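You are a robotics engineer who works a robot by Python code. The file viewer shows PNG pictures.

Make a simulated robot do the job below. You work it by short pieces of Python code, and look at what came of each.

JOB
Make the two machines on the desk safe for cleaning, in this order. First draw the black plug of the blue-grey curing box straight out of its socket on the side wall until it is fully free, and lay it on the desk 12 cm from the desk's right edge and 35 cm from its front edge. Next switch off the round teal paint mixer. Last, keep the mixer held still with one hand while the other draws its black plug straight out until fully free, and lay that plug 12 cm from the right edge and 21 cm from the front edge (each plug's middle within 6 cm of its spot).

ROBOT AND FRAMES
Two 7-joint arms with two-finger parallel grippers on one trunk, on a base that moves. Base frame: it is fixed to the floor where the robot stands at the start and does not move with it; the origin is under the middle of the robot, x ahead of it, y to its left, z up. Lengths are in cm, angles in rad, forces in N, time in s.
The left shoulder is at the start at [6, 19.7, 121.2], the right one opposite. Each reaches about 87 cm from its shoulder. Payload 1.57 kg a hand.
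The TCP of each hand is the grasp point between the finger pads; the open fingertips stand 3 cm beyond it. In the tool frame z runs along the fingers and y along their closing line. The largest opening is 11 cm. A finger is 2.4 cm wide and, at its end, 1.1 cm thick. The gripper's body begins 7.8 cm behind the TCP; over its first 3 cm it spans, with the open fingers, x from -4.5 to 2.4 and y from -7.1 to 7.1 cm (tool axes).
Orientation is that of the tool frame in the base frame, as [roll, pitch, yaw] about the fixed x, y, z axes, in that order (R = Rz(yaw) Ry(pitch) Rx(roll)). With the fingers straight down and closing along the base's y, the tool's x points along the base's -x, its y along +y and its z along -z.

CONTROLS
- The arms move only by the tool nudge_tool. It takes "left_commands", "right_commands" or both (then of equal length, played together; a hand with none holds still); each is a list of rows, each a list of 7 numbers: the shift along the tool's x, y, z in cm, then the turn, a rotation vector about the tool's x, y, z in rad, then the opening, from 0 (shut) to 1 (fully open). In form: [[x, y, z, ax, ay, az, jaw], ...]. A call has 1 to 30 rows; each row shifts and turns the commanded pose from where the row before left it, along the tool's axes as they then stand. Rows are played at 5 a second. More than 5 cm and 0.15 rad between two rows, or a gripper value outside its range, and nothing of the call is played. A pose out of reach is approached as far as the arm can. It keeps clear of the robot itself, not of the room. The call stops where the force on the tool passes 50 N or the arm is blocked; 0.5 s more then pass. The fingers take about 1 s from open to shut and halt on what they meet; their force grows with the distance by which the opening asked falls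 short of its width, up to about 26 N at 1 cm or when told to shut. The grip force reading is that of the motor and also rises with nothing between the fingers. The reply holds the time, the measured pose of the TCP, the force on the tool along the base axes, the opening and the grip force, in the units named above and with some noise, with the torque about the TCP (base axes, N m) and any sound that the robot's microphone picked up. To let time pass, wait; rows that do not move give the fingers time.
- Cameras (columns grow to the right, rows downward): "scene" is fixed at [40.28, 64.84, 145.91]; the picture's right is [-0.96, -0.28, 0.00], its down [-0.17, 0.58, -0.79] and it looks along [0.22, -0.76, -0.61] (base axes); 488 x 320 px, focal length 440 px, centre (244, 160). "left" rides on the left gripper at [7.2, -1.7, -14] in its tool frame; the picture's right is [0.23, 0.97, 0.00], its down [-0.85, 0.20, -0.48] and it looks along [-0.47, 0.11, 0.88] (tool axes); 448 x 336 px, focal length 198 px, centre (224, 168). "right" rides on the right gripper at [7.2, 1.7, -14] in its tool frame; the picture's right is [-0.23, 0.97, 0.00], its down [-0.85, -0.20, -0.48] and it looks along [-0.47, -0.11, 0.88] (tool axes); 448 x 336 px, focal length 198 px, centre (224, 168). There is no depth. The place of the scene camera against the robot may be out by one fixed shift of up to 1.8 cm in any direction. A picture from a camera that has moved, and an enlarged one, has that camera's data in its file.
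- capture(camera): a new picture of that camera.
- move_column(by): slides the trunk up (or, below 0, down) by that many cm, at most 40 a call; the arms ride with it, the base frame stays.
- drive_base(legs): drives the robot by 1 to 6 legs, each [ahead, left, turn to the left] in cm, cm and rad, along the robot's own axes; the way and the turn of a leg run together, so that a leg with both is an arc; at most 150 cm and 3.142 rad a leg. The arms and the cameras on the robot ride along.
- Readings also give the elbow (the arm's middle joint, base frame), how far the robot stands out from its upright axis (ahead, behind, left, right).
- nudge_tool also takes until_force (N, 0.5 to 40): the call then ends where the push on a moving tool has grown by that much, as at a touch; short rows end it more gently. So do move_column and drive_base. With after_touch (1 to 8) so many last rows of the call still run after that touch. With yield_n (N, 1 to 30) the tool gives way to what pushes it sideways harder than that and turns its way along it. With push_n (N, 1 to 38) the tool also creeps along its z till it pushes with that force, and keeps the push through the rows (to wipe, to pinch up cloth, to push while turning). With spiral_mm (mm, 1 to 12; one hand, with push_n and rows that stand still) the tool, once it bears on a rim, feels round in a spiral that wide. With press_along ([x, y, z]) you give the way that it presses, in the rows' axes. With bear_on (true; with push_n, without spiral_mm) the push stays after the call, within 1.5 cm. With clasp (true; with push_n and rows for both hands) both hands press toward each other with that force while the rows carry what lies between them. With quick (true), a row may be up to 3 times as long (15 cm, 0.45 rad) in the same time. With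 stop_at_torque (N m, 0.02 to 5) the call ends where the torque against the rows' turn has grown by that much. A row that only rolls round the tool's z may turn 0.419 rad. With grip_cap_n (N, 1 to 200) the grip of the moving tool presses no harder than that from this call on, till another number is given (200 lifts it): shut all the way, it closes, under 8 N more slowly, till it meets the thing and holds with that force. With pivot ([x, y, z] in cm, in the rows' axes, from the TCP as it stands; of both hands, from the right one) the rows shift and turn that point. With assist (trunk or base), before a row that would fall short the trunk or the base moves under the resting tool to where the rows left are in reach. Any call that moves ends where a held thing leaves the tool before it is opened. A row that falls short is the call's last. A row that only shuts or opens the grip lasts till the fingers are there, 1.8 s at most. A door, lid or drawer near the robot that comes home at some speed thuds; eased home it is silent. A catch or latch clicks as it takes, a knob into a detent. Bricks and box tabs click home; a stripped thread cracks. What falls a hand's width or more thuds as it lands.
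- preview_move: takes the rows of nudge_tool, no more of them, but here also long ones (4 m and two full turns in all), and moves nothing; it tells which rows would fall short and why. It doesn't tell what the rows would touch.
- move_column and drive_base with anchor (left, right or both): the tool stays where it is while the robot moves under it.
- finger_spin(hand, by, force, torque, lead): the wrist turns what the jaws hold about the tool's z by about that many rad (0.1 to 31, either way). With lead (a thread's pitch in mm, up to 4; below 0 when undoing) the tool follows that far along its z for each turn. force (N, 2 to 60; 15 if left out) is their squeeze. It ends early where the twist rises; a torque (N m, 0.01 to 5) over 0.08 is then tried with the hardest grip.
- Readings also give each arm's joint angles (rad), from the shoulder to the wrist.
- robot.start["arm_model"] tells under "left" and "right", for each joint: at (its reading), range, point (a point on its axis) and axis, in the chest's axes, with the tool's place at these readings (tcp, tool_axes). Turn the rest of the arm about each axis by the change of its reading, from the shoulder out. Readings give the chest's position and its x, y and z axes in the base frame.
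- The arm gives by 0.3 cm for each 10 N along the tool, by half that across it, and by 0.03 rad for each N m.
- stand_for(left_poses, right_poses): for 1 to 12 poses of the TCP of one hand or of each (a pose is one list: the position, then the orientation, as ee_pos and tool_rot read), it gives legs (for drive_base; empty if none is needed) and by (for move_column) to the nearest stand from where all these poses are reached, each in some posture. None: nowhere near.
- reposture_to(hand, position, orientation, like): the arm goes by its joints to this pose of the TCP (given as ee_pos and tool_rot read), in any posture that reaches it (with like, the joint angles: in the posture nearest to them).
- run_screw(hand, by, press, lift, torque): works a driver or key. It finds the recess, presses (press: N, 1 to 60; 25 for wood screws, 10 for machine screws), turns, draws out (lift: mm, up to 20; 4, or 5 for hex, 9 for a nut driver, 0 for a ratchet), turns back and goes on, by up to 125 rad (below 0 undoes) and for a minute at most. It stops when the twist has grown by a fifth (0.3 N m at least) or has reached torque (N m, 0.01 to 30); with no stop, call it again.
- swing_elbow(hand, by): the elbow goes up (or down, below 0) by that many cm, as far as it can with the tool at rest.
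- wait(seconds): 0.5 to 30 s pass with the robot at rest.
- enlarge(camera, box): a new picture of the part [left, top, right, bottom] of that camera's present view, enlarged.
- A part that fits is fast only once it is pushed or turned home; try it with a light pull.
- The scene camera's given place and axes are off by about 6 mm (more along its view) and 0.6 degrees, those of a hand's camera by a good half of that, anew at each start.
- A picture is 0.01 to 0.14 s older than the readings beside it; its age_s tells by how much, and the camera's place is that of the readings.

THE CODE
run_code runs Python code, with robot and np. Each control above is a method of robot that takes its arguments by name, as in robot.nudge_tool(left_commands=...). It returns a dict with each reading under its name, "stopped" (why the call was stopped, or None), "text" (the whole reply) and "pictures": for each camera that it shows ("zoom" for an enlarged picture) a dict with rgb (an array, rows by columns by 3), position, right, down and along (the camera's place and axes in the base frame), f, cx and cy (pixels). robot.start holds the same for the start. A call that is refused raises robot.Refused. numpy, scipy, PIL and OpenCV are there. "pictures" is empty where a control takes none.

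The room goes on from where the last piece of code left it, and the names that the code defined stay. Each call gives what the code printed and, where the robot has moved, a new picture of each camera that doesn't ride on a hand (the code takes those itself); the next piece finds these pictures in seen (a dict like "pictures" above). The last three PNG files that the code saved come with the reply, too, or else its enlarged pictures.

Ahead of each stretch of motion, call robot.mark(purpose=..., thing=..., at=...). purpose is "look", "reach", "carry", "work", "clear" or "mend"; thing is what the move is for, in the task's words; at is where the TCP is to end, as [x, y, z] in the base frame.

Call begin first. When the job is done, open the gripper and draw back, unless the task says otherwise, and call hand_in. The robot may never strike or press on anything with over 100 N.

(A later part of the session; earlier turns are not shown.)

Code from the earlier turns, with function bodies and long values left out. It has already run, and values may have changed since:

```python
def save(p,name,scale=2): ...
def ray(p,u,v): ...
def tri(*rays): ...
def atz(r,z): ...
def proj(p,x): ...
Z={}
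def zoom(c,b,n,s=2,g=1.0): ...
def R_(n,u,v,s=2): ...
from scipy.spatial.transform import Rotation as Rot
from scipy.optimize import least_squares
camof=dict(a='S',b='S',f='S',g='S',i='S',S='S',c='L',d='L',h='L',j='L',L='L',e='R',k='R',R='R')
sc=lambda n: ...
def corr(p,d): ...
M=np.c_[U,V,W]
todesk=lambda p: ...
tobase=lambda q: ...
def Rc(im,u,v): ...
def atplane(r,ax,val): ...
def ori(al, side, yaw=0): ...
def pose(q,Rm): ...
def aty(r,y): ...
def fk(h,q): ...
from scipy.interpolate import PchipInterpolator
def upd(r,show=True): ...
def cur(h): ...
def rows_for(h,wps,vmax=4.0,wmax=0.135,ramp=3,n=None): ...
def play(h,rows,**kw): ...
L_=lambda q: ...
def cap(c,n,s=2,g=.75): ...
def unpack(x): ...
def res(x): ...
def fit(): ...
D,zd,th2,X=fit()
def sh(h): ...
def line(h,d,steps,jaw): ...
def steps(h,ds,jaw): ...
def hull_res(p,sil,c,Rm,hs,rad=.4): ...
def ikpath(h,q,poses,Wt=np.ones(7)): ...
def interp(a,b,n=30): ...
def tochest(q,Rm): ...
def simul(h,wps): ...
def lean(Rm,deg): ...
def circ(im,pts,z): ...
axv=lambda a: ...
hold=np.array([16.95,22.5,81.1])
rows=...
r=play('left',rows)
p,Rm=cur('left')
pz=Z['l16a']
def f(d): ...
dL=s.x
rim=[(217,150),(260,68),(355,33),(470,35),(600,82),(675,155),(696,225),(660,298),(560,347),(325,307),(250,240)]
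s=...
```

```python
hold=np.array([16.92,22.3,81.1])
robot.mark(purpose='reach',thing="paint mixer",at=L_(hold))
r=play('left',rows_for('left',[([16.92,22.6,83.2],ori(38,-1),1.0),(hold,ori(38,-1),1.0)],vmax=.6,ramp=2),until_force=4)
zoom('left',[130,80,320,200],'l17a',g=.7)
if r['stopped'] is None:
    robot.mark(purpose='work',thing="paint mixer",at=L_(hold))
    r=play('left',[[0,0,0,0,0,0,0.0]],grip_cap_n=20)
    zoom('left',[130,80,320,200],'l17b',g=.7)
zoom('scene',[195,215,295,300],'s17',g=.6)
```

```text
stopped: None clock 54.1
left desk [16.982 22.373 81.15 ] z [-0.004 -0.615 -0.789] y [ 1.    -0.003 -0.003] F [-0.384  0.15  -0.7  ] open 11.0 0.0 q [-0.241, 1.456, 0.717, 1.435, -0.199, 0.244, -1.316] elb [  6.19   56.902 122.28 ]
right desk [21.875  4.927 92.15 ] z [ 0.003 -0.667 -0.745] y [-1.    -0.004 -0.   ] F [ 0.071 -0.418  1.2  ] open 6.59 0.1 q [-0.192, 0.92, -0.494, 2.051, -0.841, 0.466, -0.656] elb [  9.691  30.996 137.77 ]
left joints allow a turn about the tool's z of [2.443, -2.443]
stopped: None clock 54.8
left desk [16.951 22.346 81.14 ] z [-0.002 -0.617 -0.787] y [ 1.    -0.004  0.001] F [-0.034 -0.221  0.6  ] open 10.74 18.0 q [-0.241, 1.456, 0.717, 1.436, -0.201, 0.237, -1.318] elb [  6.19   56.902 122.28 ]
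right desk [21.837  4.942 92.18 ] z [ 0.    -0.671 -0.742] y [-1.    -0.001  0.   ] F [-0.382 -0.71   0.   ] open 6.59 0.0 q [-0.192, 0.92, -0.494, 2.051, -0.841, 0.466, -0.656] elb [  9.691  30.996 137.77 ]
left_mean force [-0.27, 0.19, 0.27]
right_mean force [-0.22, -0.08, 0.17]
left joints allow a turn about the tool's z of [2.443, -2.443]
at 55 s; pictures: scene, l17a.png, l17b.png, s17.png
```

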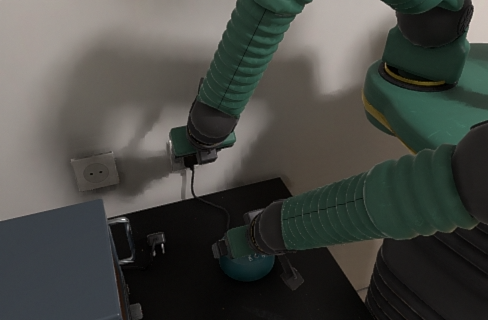

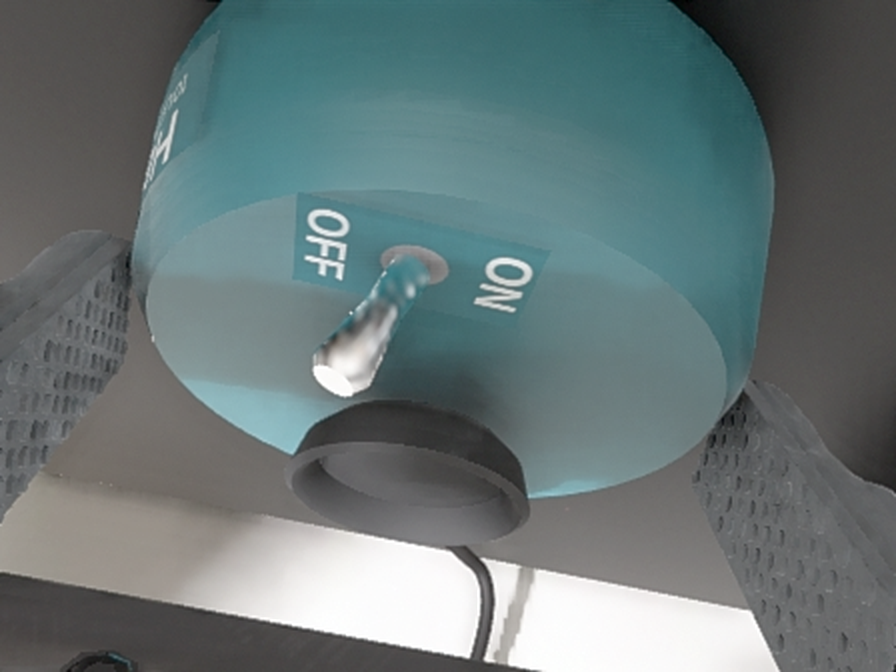

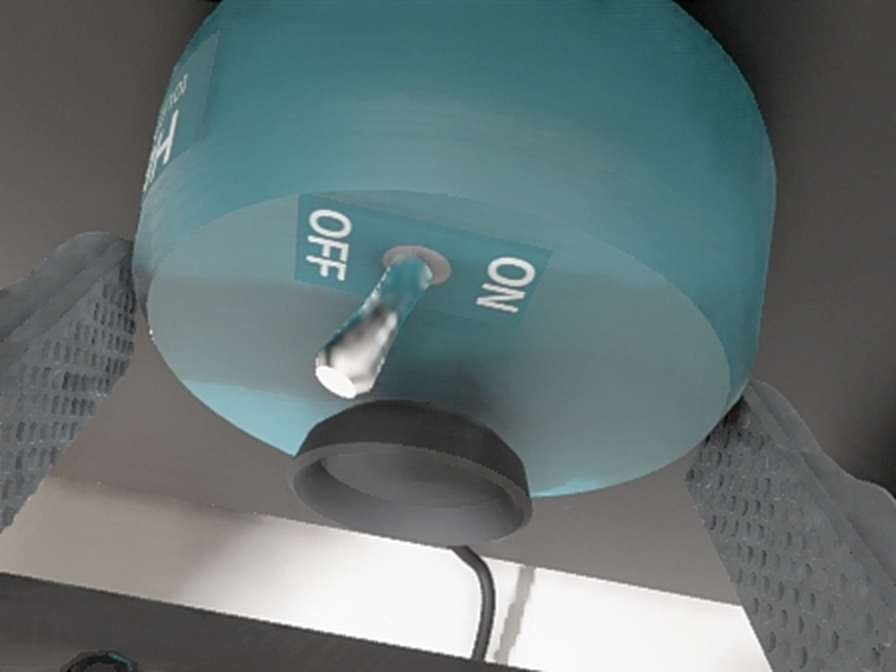

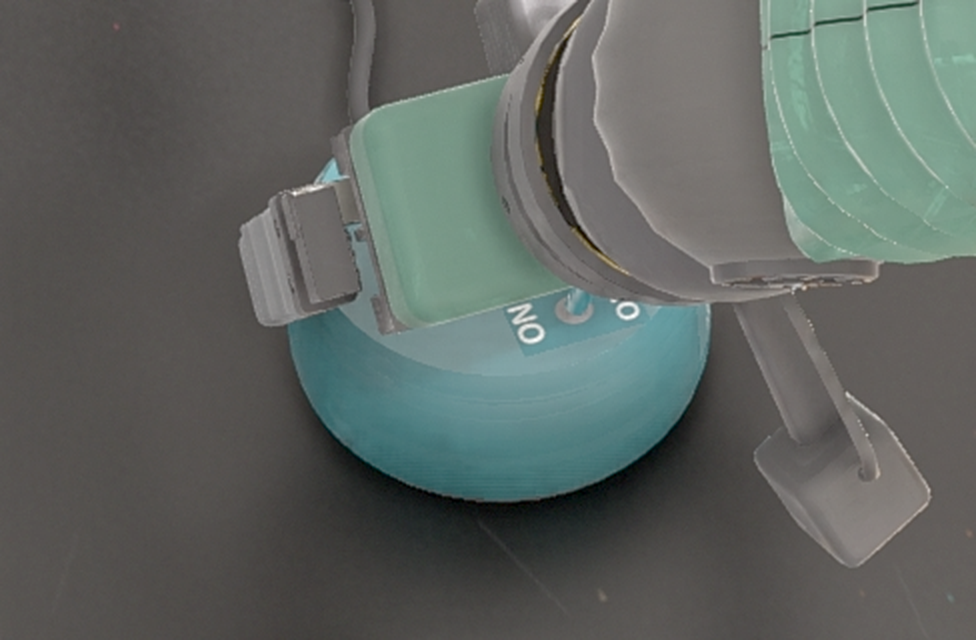

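```python
g2=np.array([21.93,1.7,88.3])
robot.mark(purpose='reach',thing="black plug of the paint mixer",at=L_(g2))
rows=rows_for('right',[(g2,ori(42,1),0.48)],vmax=1.2,ramp=2)
r=play('right',rows,until_force=6)
zoom('right',[165,95,300,215],'r18a',g=.6)
if r['stopped'] is None:
    r=play('right',[[0,0,0,0,0,0,0.0]],grip_cap_n=200)
    print(r['right_moment'])
    zoom('right',[165,95,300,215],'r18b',g=.6)
zoom('scene',[140,100,260,220],'s18',g=.6)
```

```text
stopped: None clock 57.2
left desk [16.952 22.382 81.14 ] z [-0.001 -0.618 -0.786] y [ 1.    -0.005  0.002] F [1.44  0.817 0.8  ] open 10.74 17.7 q [-0.241, 1.454, 0.716, 1.438, -0.201, 0.239, -1.318] elb [  6.19   56.902 122.28 ]
right desk [22.094  1.715 88.11 ] z [ 0.    -0.671 -0.742] y [-1.  0. -0.] F [ 0.931 -0.417  0.2  ] open 5.4 0.1 q [-0.145, 1.073, -0.532, 1.986, -0.874, 0.353, -0.609] elb [ 12.126  30.123 133.33 ]
right joints allow a turn about the tool's z of [3.316, -2.618]
stopped: None clock 58.0
left desk [16.947 22.41  81.15 ] z [-0.001 -0.617 -0.787] y [ 1.    -0.003  0.   ] F [0.544 1.454 0.   ] open 10.74 18.3 q [-0.241, 1.452, 0.714, 1.44, -0.201, 0.236, -1.314] elb [  6.19   56.902 122.28 ]
right desk [22.044  1.714 88.11 ] z [ 0.    -0.671 -0.742] y [-1.    -0.001  0.   ] F [-0.65  -0.396  0.1  ] open 3.54 25.5 q [-0.143, 1.072, -0.531, 1.988, -0.874, 0.351, -0.611] elb [ 12.126  30.123 133.33 ]
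left_mean force [-1.46, 0.66, 0.54]
right_mean force [0.02, -0.07, 0.35]
right joints allow a turn about the tool's z of [3.316, -2.618]
[0.0, -0.02, 0.0]
at 58 s; pictures: scene, r18a.png, r18b.png, s18.png
```

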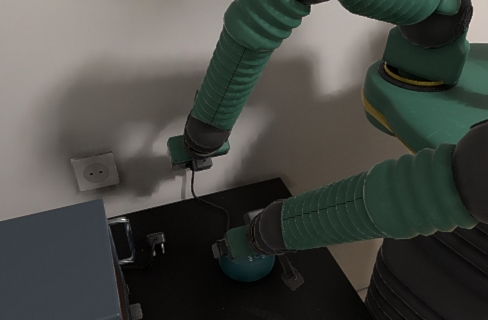

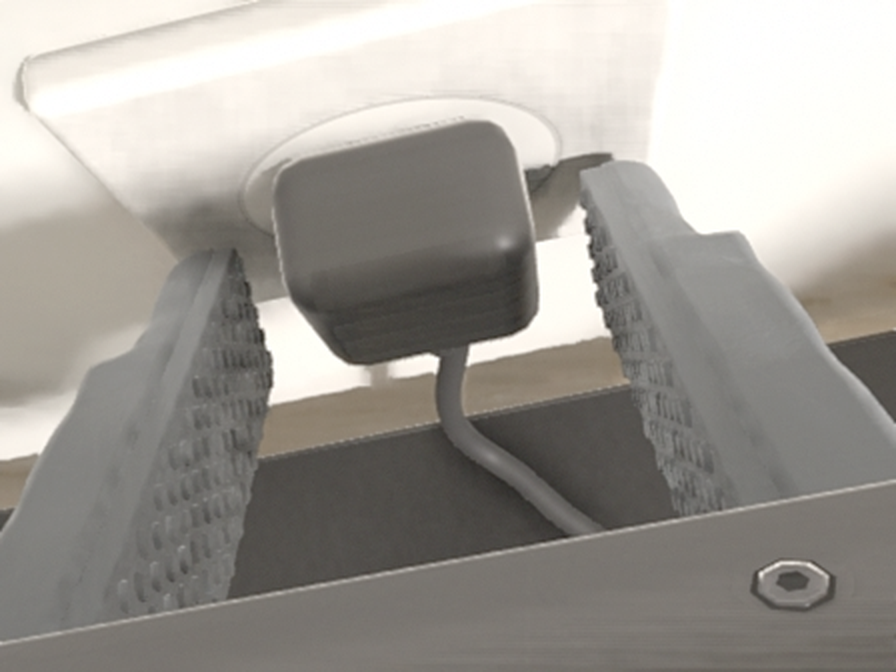

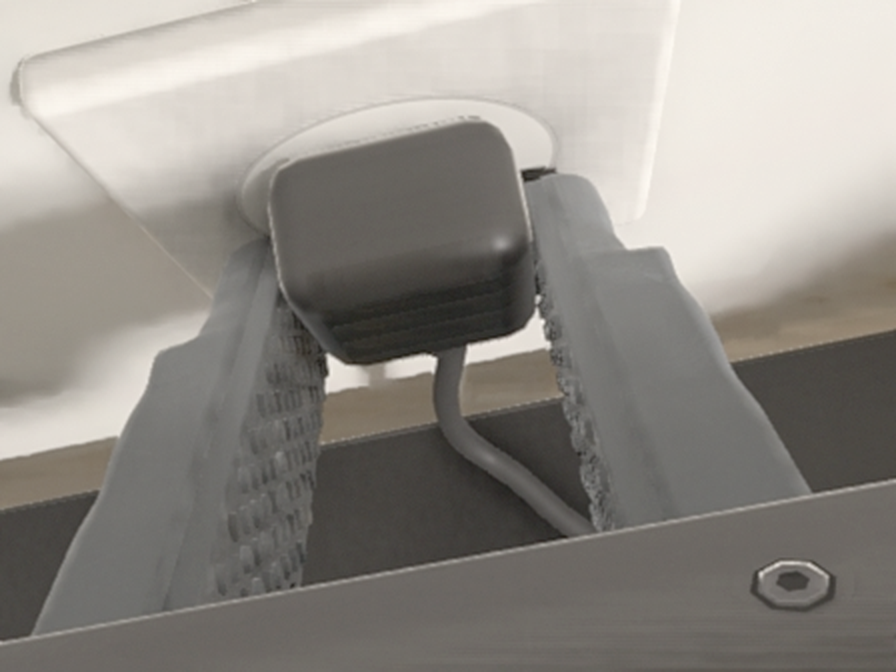

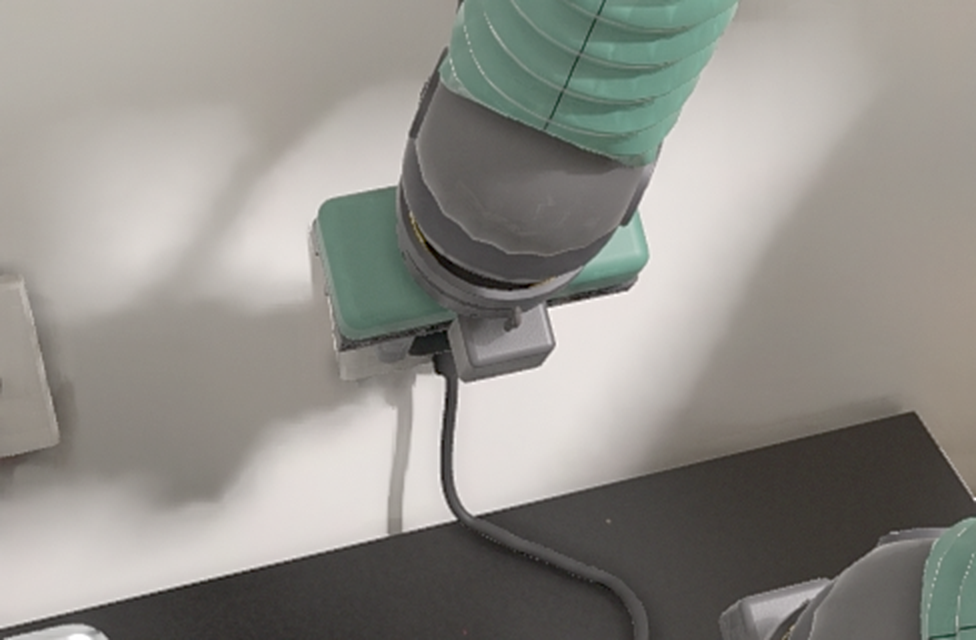

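```python
rows=line('right',[0,1,0],[.15,.25,.3,.3,.35,.4,.45,.55,.6,.4],0.0)
t=robot.preview_move(right_commands=rows)['text'];print(t)
robot.mark(purpose='work',thing="black plug of the paint mixer",at=L_([22.04,5.45,88.1]))
if t.startswith('every'):r=play('right',rows)
zoom('right',[150,70,320,215],'r19',g=.6);zoom('scene',[140,120,300,290],'s19',g=.55);cap('left','l19',g=.6)
wp=[([23.5,8.5,87.3],ori(22,1,-35),0),([23.8,10.5,85],ori(-2,1,-75),0),([21.8,11.0,82.0],ori(-18,1,-100),0)]
simul('right',wp)
rows=rows_for('right',wp,vmax=2.2,wmax=.125)
print(len(rows),robot.preview_move(right_commands=rows)['text'])
```

```text
every row is in reach
stopped: None clock 60.3
left desk [16.992 22.317 81.14 ] z [-0.001 -0.617 -0.787] y [ 1.    -0.003  0.001] F [ 0.523 -0.127  0.4  ] open 10.73 17.6 q [-0.239, 1.456, 0.717, 1.438, -0.201, 0.237, -1.318] elb [  6.19   56.902 122.28 ]
right desk [22.036  5.291 88.16 ] z [-0.    -0.671 -0.742] y [-1.     0.001 -0.   ] F [ 0.454 -0.569  0.1  ] open 3.54 26.4 q [-0.206, 1.049, -0.483, 1.993, -0.831, 0.422, -0.588] elb [ 11.024  32.024 134.23 ]
right joints allow a turn about the tool's z of [2.269, -2.618]
heard pop
   [ 0.26  0.96 -0.13  1.75 -0.37  0.67 -0.73] elbow [ 12.6  20.  136.2] min v 20.0 wrist [ 28.7  16.  109.8]
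   [ 0.54  0.9   0.02  1.94 -0.01  0.27 -0.53] elbow [ 10.6  13.1 137.7] min v 13.1 wrist [ 23.   10.3 109.3]
   [ 0.66  0.96  0.13  2.2   0.16 -0.34 -0.33] elbow [ 10.7  10.1 135.9] min v 10.1 wrist [ 14.4  12.3 105.1]
19 every row is in reach
at 60 s; pictures: scene, r19.png, s19.png, l19.png
```

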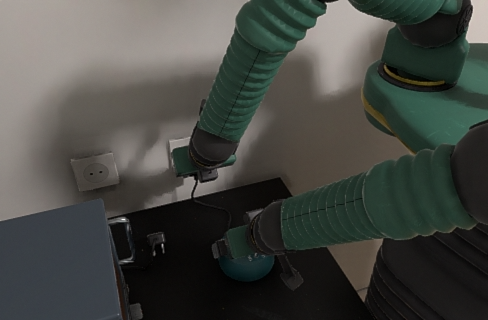

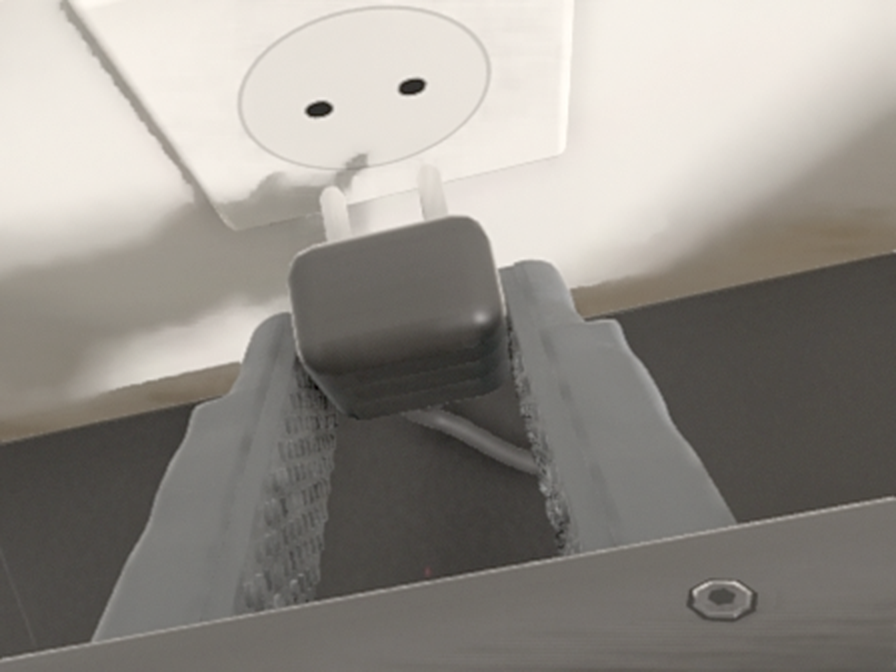

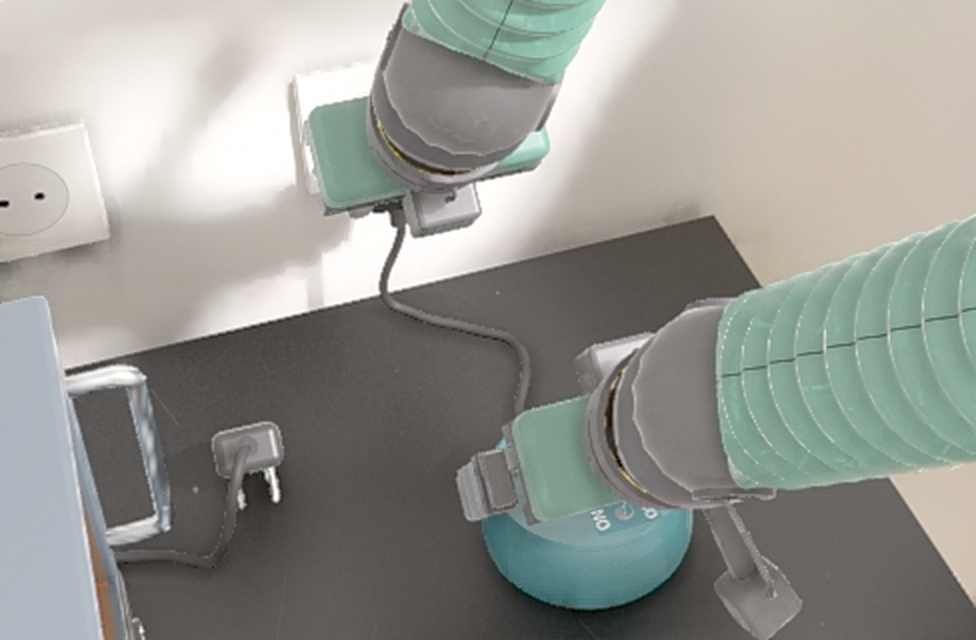

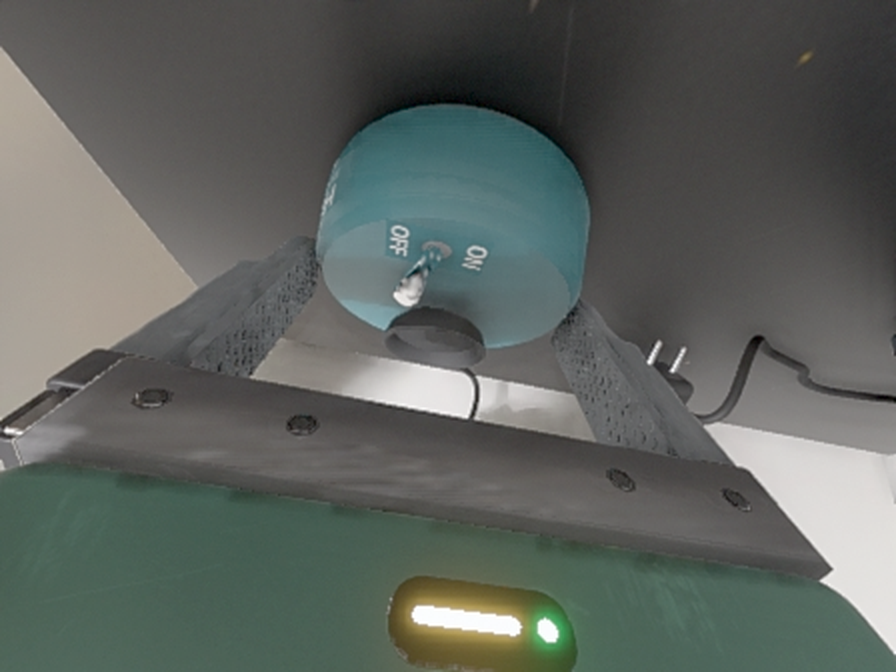

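```python
HP=np.array([[x,y,z] for x in(-2.5,2.5) for y in(-7.1,7.1) for z in(-7.8,-13)]+[[-4.5,y,z] for y in(-2,2) for z in(-7.8,-13)]+[[x,y,z] for x,z in[(9.4,-15.5),(8.3,-13.5),(8.3,-17)] for y in(0,3.6)]+[[x,y,3] for x in(-1.2,1.2) for y in(-3,3)])
def sweep(h,rows):
    p,Rm=cur(h);out=[]
    for w in rows:
        p=p+Rm@w[:3];Rm=Rm@Rot.from_rotvec(w[3:6]).as_matrix();out.append([todesk(p+Rm@x) for x in HP])
    out=np.array(out);print('min',out.min((0,1)),'max',out.max((0,1)));return out
wp=[([23.5,8.5,87.5],ori(22,1,-35),0),([24,10.5,85.8],ori(-2,1,-75),0),([22.6,11.0,83.0],ori(-18,1,-100),0)]
rows=rows_for('right',wp,vmax=2.2,wmax=.125);o=sweep('right',rows)
t=robot.preview_move(right_commands=rows)['text'];print(t)
robot.mark(purpose='carry',thing="black plug of the paint mixer",at=L_([21.8,11.1,80.2]))
if t.startswith('every') and o[...,1].min()>0:
    r=play('right',rows)
    if r['stopped'] is None and np.linalg.norm(r['right_ft_force'])<3:
        r=play('right',line('right',[-.25,.04,-1],[.35]*4+[.2]*11,0.0),until_force=2.5)
    print(M.T@np.array(r['right_moment']))
cap('right','r20',g=.55);zoom('scene',[140,180,260,280],'s20',g=.45)
```

```text
min [ 9.079  2.532 79.776] max [ 33.406  19.103 106.714]
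every row is in reach
stopped: None clock 64.4
left desk [16.938 22.38  81.11 ] z [-0.001 -0.615 -0.788] y [ 1.    -0.003  0.001] F [-0.328  1.092  0.3  ] open 10.73 18.2 q [-0.239, 1.452, 0.714, 1.44, -0.201, 0.237, -1.316] elb [  6.19   56.902 122.28 ]
right desk [22.609 11.203 83.05 ] z [ 0.302 -0.051 -0.952] y [0.17  0.985 0.002] F [0.602 1.536 1.5  ] open 3.54 25.9 q [0.646, 0.923, 0.126, 2.199, 0.182, -0.293, -0.339] elb [  9.95   11.176 137.16 ]
right joints allow a turn about the tool's z of [5.411, -4.538]
stopped: stopped in row 14 (right hand): the force on the tool changed by as much as was asked; the commanded pose now lies on the row's line, as far along as the tool got clock 67.8
left desk [16.958 22.39  81.11 ] z [ 0.001 -0.615 -0.788] y [ 1.    -0.002  0.003] F [ 0.594 -0.545 -0.9  ] open 10.73 17.9 q [-0.239, 1.452, 0.716, 1.44, -0.201, 0.236, -1.316] elb [  6.19   56.902 122.28 ]
right desk [21.744 11.401 79.96 ] z [ 0.307 -0.054 -0.95 ] y [ 0.167  0.986 -0.002] F [0.754 1.059 1.7  ] open 3.54 26.2 q [0.658, 1.028, 0.131, 2.173, 0.154, -0.375, -0.337] elb [ 11.464   9.94  134.23 ]
right joints allow a turn about the tool's z of [5.411, -4.538]
stopped in row 14 (right hand) the force on the tool changed by as much as was asked; the commanded pose now lies on the row's line, as far along as the tool got
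[-0.044 -0.165  0.05 ]
at 68 s; pictures: scene, r20.png, s20.png
```

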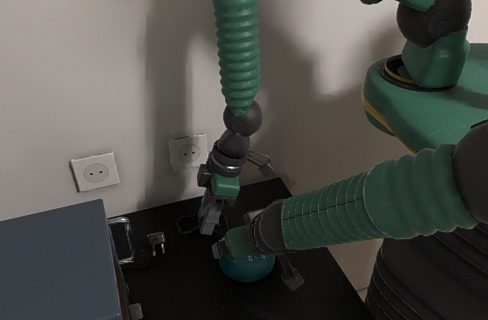

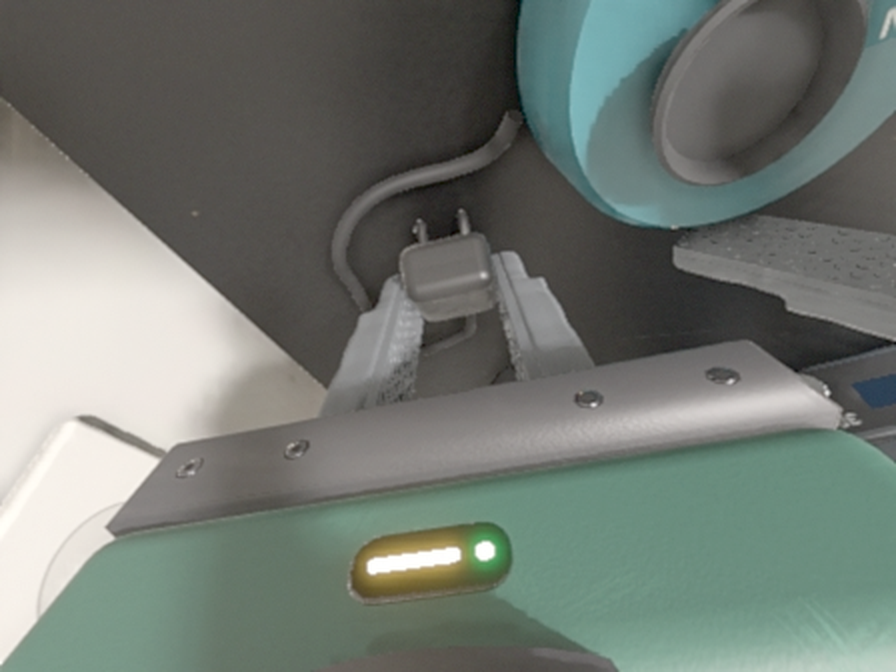

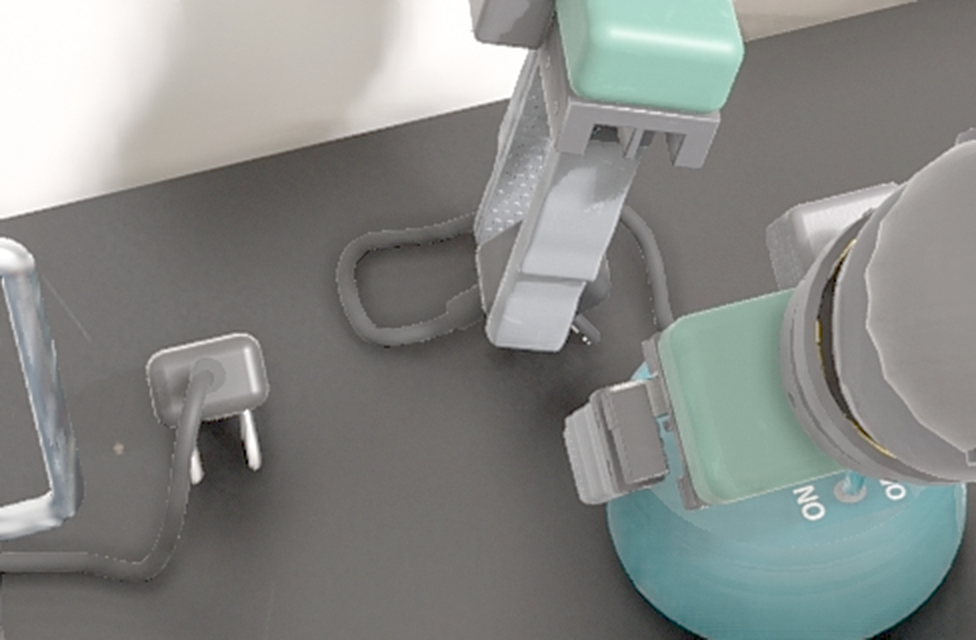

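```python
robot.mark(purpose='clear',thing="black plug of the paint mixer",at=L_([21.75,11.4,80]))
r=play('right',[[0,0,0,0,0,0,j] for j in (0.29,0.33,0.40,0.52)])
cap('right','r21',g=.55);zoom('scene',[140,180,260,280],'s21',g=.45);zoom('right',[150,70,300,190],'r21a',g=.5)
```

```text
stopped: None clock 69.2
left desk [16.978 22.401 81.11 ] z [-0.001 -0.615 -0.788] y [ 1.    -0.003  0.001] F [-1.877  3.054 -0.2  ] open 10.73 18.5 q [-0.239, 1.452, 0.714, 1.442, -0.201, 0.236, -1.316] elb [  6.159  56.789 122.37 ]
right desk [21.754 11.346 79.93 ] z [ 0.297 -0.05  -0.954] y [0.17  0.985 0.002] F [-0.313 -0.268 -0.3  ] open 5.78 0.2 q [0.656, 1.028, 0.129, 2.168, 0.159, -0.361, -0.335] elb [ 11.38   10.098 134.19 ]
left_mean force [-2.05, 1.2, 0.28]
right_mean force [0.15, 0.06, 0.52]
right joints allow a turn about the tool's z of [5.411, -4.538]
at 69 s; pictures: scene, r21.png, s21.png, r21a.png
```

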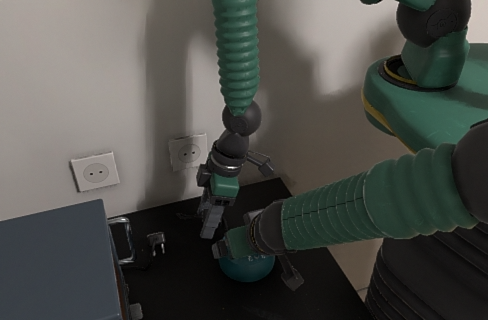

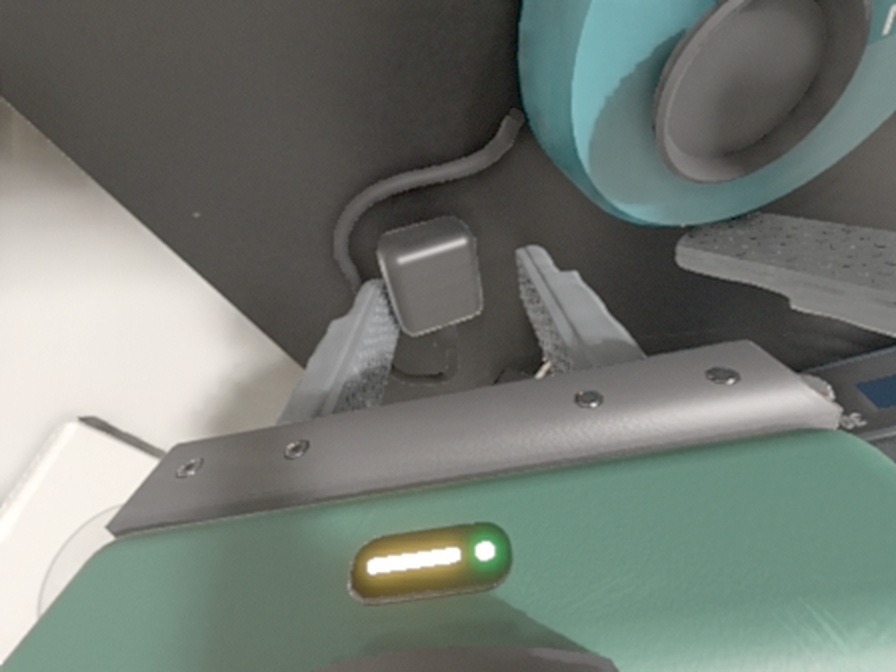

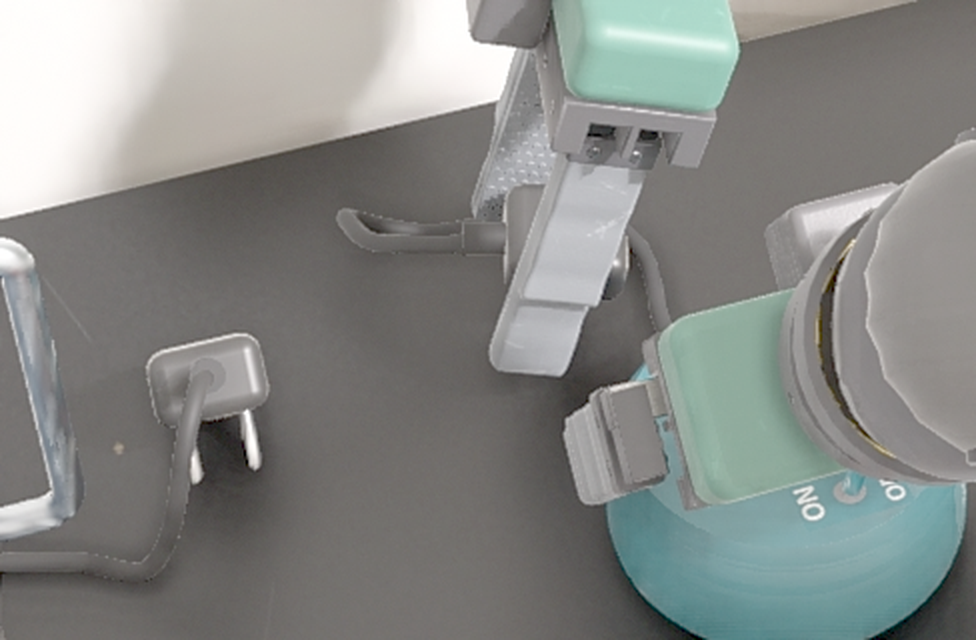

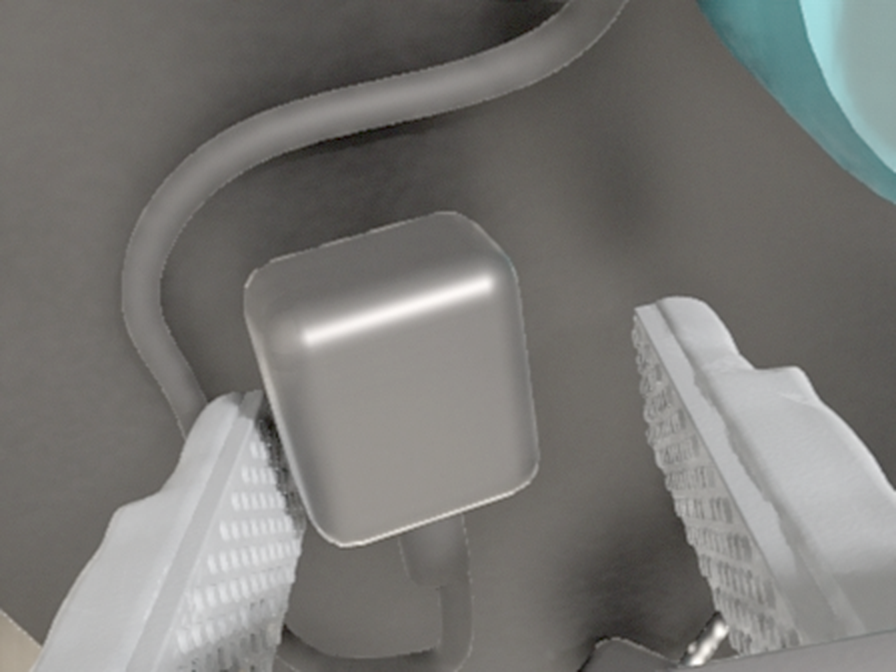

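```python
p,Rm=cur('right');q0=todesk(p);back=-(M.T@Rm[:,2])
robot.mark(purpose='clear',thing="black plug of the paint mixer",at=L_(q0+back*11))
rows=[[0,0,-d,0,0,0,j] for d,j in zip([.2,.4,.6,.8,1.0,1.3,1.7,2,2,1],[.57,.62,.65,.65,.65,.65,.65,.65,.65,.65])]
r=play('right',rows)
cap('right','r22',g=.55);zoom('scene',[140,180,260,280],'s22',g=.45);zoom('right',[150,30,300,150],'r22a',g=.5)
```

```text
stopped: None clock 71.6
left desk [16.986 22.395 81.11 ] z [ 0.001 -0.615 -0.788] y [ 1.    -0.002  0.003] F [ 0.371  0.349 -0.5  ] open 10.73 16.8 q [-0.239, 1.452, 0.714, 1.442, -0.201, 0.236, -1.316] elb [  5.862  57.148 122.03 ]
right desk [18.417 11.952 90.46 ] z [ 0.304 -0.055 -0.951] y [ 0.173  0.985 -0.002] F [0.451 1.152 0.5  ] open 7.17 0.0 q [0.674, 0.628, 0.143, 2.442, 0.168, -0.241, -0.312] elb [  4.348  12.928 144.05 ]
right joints allow a turn about the tool's z of [5.411, -4.363]
at 72 s; pictures: scene, r22.png, s22.png, r22a.png
```

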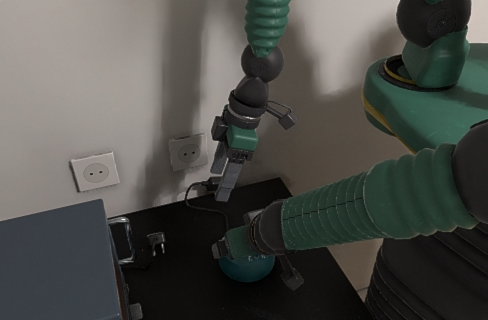

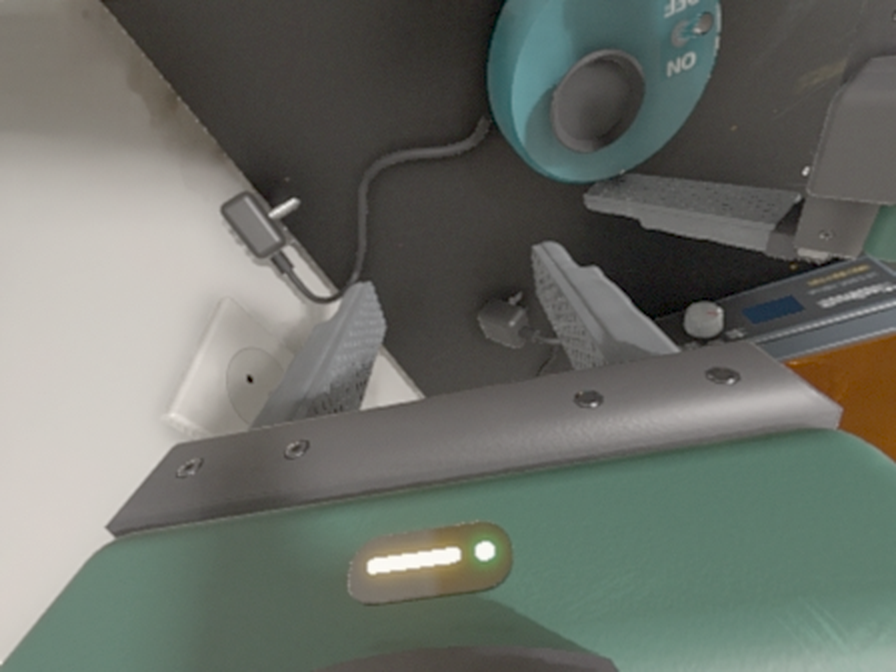

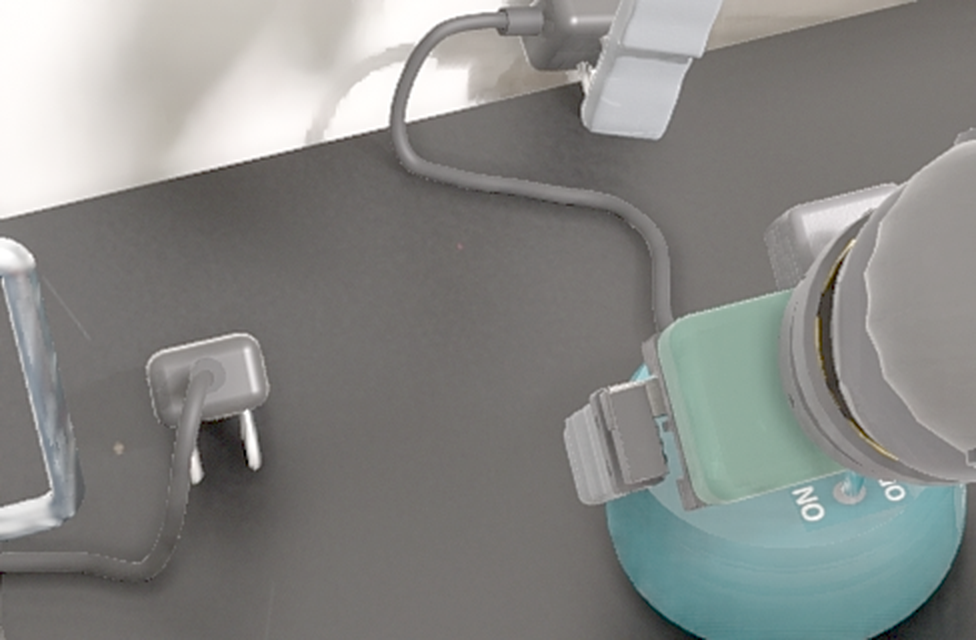

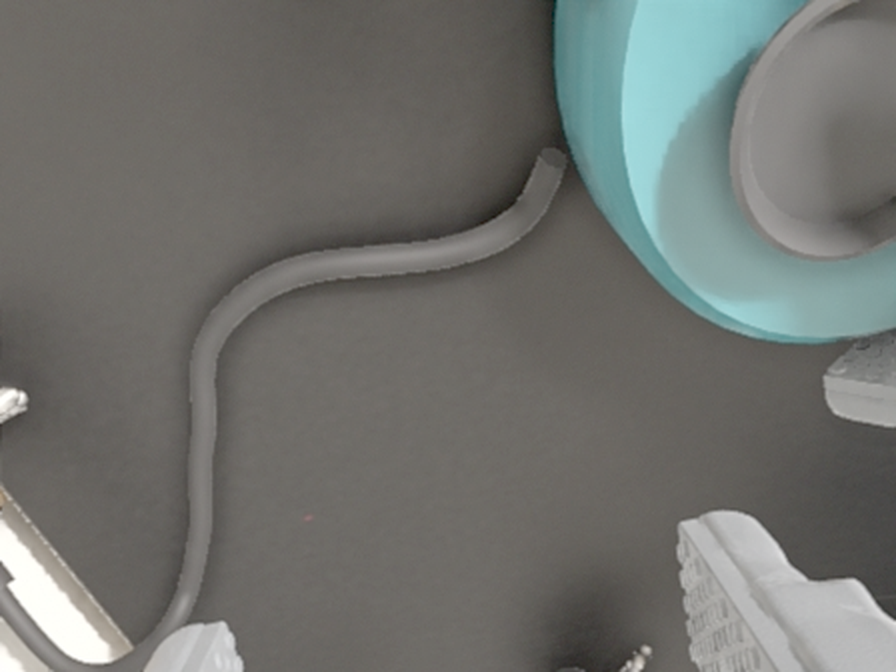

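```python
zoom('right',[90,70,210,160],'r23',g=.55);zoom('scene',[170,160,250,225],'s23',g=.5);cap('right','r23f',g=.55)
camof.update(s23='S',s22='S',s21='S',s20='S',s19='S',s18='S')
```

```text
at 72 s; pictures: r23.png, s23.png, r23f.png
```

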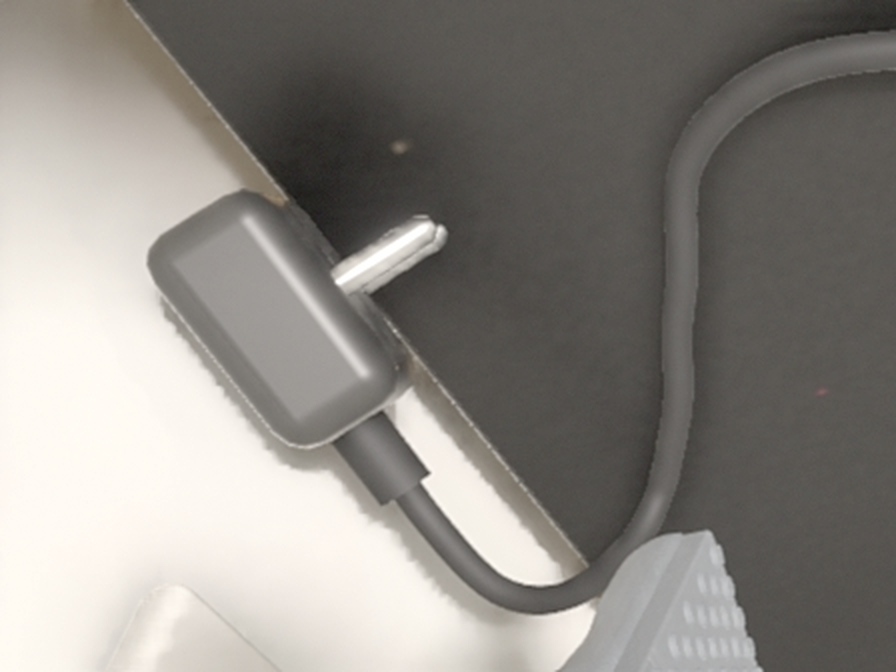

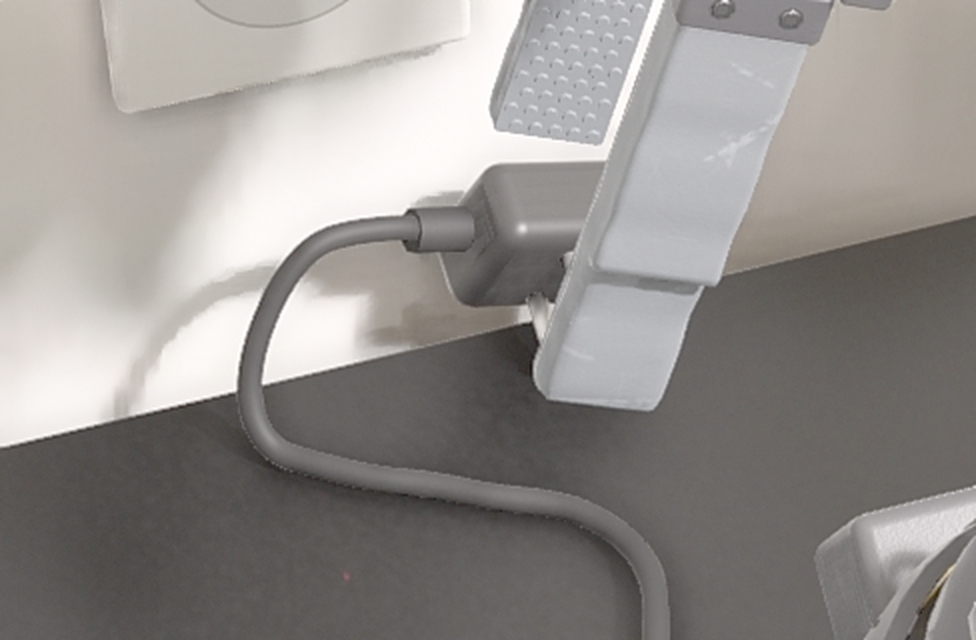

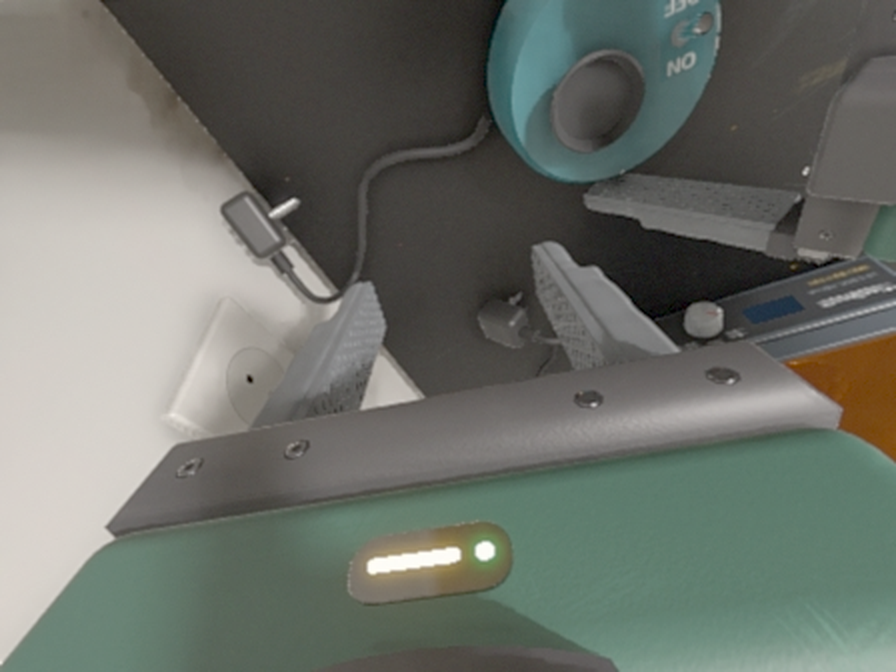

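```python
silR=[(148,260),(160,236),(205,206),(243,190),(290,203),(335,258),(412,358),(405,392),(335,436),(305,448),(282,438),(215,355),(165,295)]
silS=[(497,163),(550,162),(603,163),(482,175),(462,203),(440,255),(455,293),(475,306),(520,304)]
pS=corr(Z['s23'],D['S']);pR=Z['r23']
def f(x):
    c=tobase(x[:3]);Rm=M@Rot.from_rotvec(x[3:6]).as_matrix()@R00;hs=np.array([1.774,1.178,2.0]);off=x[6:9]
    r=hull_res(pR,silR,c,Rm,hs)+hull_res(pS,silS,c+off,Rm,hs)
    r+=list((proj(pR,c+Rm@[0,0,-3.5])*2-[407,487])/55)+list((proj(pS,c+off+Rm@[0,0,-3.5])*2-[412,230])/42)
    r+=list((proj(pR,c+Rm@[sg*.95,-2.95,0])*2-[424,226])/55)+list((proj(pR,c+Rm@[-sg*.95,-2.95,0])*2-[436,235])/55)
    return np.r_[r,off*.2]
# x: width, y: outward (away from pins), z: top
yv=np.array([0,-.9,.43]);zv=np.array([-1.,0,0]);R00=np.c_[np.cross(yv,zv),yv,zv];R00/=np.linalg.norm(R00,axis=0);sg=np.sign(R00[2,0])
s=least_squares(f,[17.5,-1,77.3,0,0,0,0,0,0],jac=lambda x:np.array([(f(x+1e-2*e)-f(x-1e-2*e))/2e-2 for e in np.eye(9)]).T)
PR=Rot.from_rotvec(s.x[3:6]).as_matrix()@R00;PC=s.x[:3];print(s.x,s.cost);print(PR);print('low pin',PC+PR@[-sg*.95,-2.95,0])
print('speck',atplane(R_('r23',400,147),2,74.95))
def dens(P,n=8):
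    P=np.array(P,float);t=np.arange(len(P));return PchipInterpolator(t,P)(np.linspace(0,len(P)-1,n*len(P)))
def flat(im,P):print(im,[tuple(map(float,atplane(Rc(im,*uv) if im in camof else R_(im,*uv),2,75.25)[:2].round(1))) for uv in P])
flat('r1b',[(826,366),(803,335),(806,290),(808,235),(785,195),(735,160),(685,122)])
flat('s19',[(520,412),(525,365),(505,337),(450,323),(390,302)])
flat('r20',[(515,115),(485,157),(430,174),(375,193),(340,250),(365,305),(430,350),(470,333)])
flat('s20',[(665,325),(652,250),(625,210),(470,222),(400,237),(355,248),(345,290),(375,335),(430,328)])
flat('r21',[(515,115),(485,157),(430,174),(375,193),(343,245),(358,285)])
flat('r23f',[(486,120),(465,146),(420,153),(380,162),(364,190),(362,240),(355,280)])
flat('s22',[(665,325),(658,250),(615,205),(500,182),(415,165)])
A=dens([(410,490),(460,565),(530,600),(600,572),(652,520),(678,420),(682,300)],30)
for uv in [(405,230),(340,236),(290,272),(258,340),(250,410),(280,457),(350,474)]:
    c=[tri(Rc('s23',*uv),R_('r23',*a)) for a in A];e=np.array([k[1][0] for k in c])
    print(uv,[(todesk(c[i][0]).round(1),e[i]) for i in range(1,len(e)-1) if e[i]<e[i-1] and e[i]<=e[i+1] and e[i]<e.min()+.03][:4])
```

```text
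[16.43  -0.11  77.247  0.016 -0.376  0.134  0.237 -0.317  0.363] 0.04353832826591578
[[ 0.387 -0.037 -0.921]
 [-0.391 -0.912 -0.127]
 [-0.835  0.41  -0.367]]
low pin [16.907  2.207 75.245]
speck [15.344  2.585 74.95 ]
r1b [(17.0, 15.4), (17.9, 13.4), (17.1, 10.9), (16.3, 8.0), (17.1, 5.6), (19.4, 3.2), (21.6, 0.7)]
s19 [(17.6, 12.4), (16.1, 8.9), (16.5, 6.2), (19.3, 3.9), (22.2, 0.8)]
r20 [(17.0, 16.3), (18.0, 14.8), (17.7, 12.6), (17.5, 10.1), (19.3, 7.3), (22.7, 6.6), (27.5, 8.2), (27.2, 10.9)]
s20 [(17.9, 12.7), (17.2, 9.2), (17.5, 7.0), (22.8, 5.7), (25.3, 5.5), (26.9, 5.5), (27.7, 7.4), (27.2, 9.8), (25.4, 10.1)]
r21 [(16.9, 16.3), (17.9, 14.8), (17.7, 12.5), (17.4, 10.0), (19.0, 7.4), (21.3, 6.8)]
r23f [(17.2, 16.1), (18.1, 14.3), (17.3, 11.5), (16.8, 8.9), (18.0, 6.9), (21.3, 4.8), (24.3, 2.3)]
s22 [(17.9, 12.7), (17.0, 9.3), (17.7, 6.6), (21.2, 4.1), (23.9, 2.2)]
(405, 230) [(array([20.1,  0.9, 80. ]), np.float64(0.0)), (array([20.7,  3.4, 82.1]), np.float64(0.0))]
(340, 236) [(array([21.5,  0.6, 79.7]), np.float64(0.22)), (array([21.5,  0.7, 79.8]), np.float64(0.21)), (array([21.6,  0.9, 79.9]), np.float64(0.2))]
(290, 272) [(array([22.6, -0.5, 78. ]), np.float64(0.21)), (array([22.6, -0.3, 78.2]), np.float64(0.2)), (array([22.6, -0.2, 78.3]), np.float64(0.19))]
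(258, 340) [(array([23.2, -2.8, 74.3]), np.float64(0.0)), (array([23.8,  0.6, 77.4]), np.float64(0.0))]
(250, 410) [(array([24.3,  1.5, 76.1]), np.float64(0.0))]
(280, 457) [(array([23.9,  2.6, 75.5]), np.float64(0.0))]
(350, 474) [(array([22.6,  3.9, 75.6]), np.float64(0.0))]
at 72 s; pictures: none, as the robot has not moved
```

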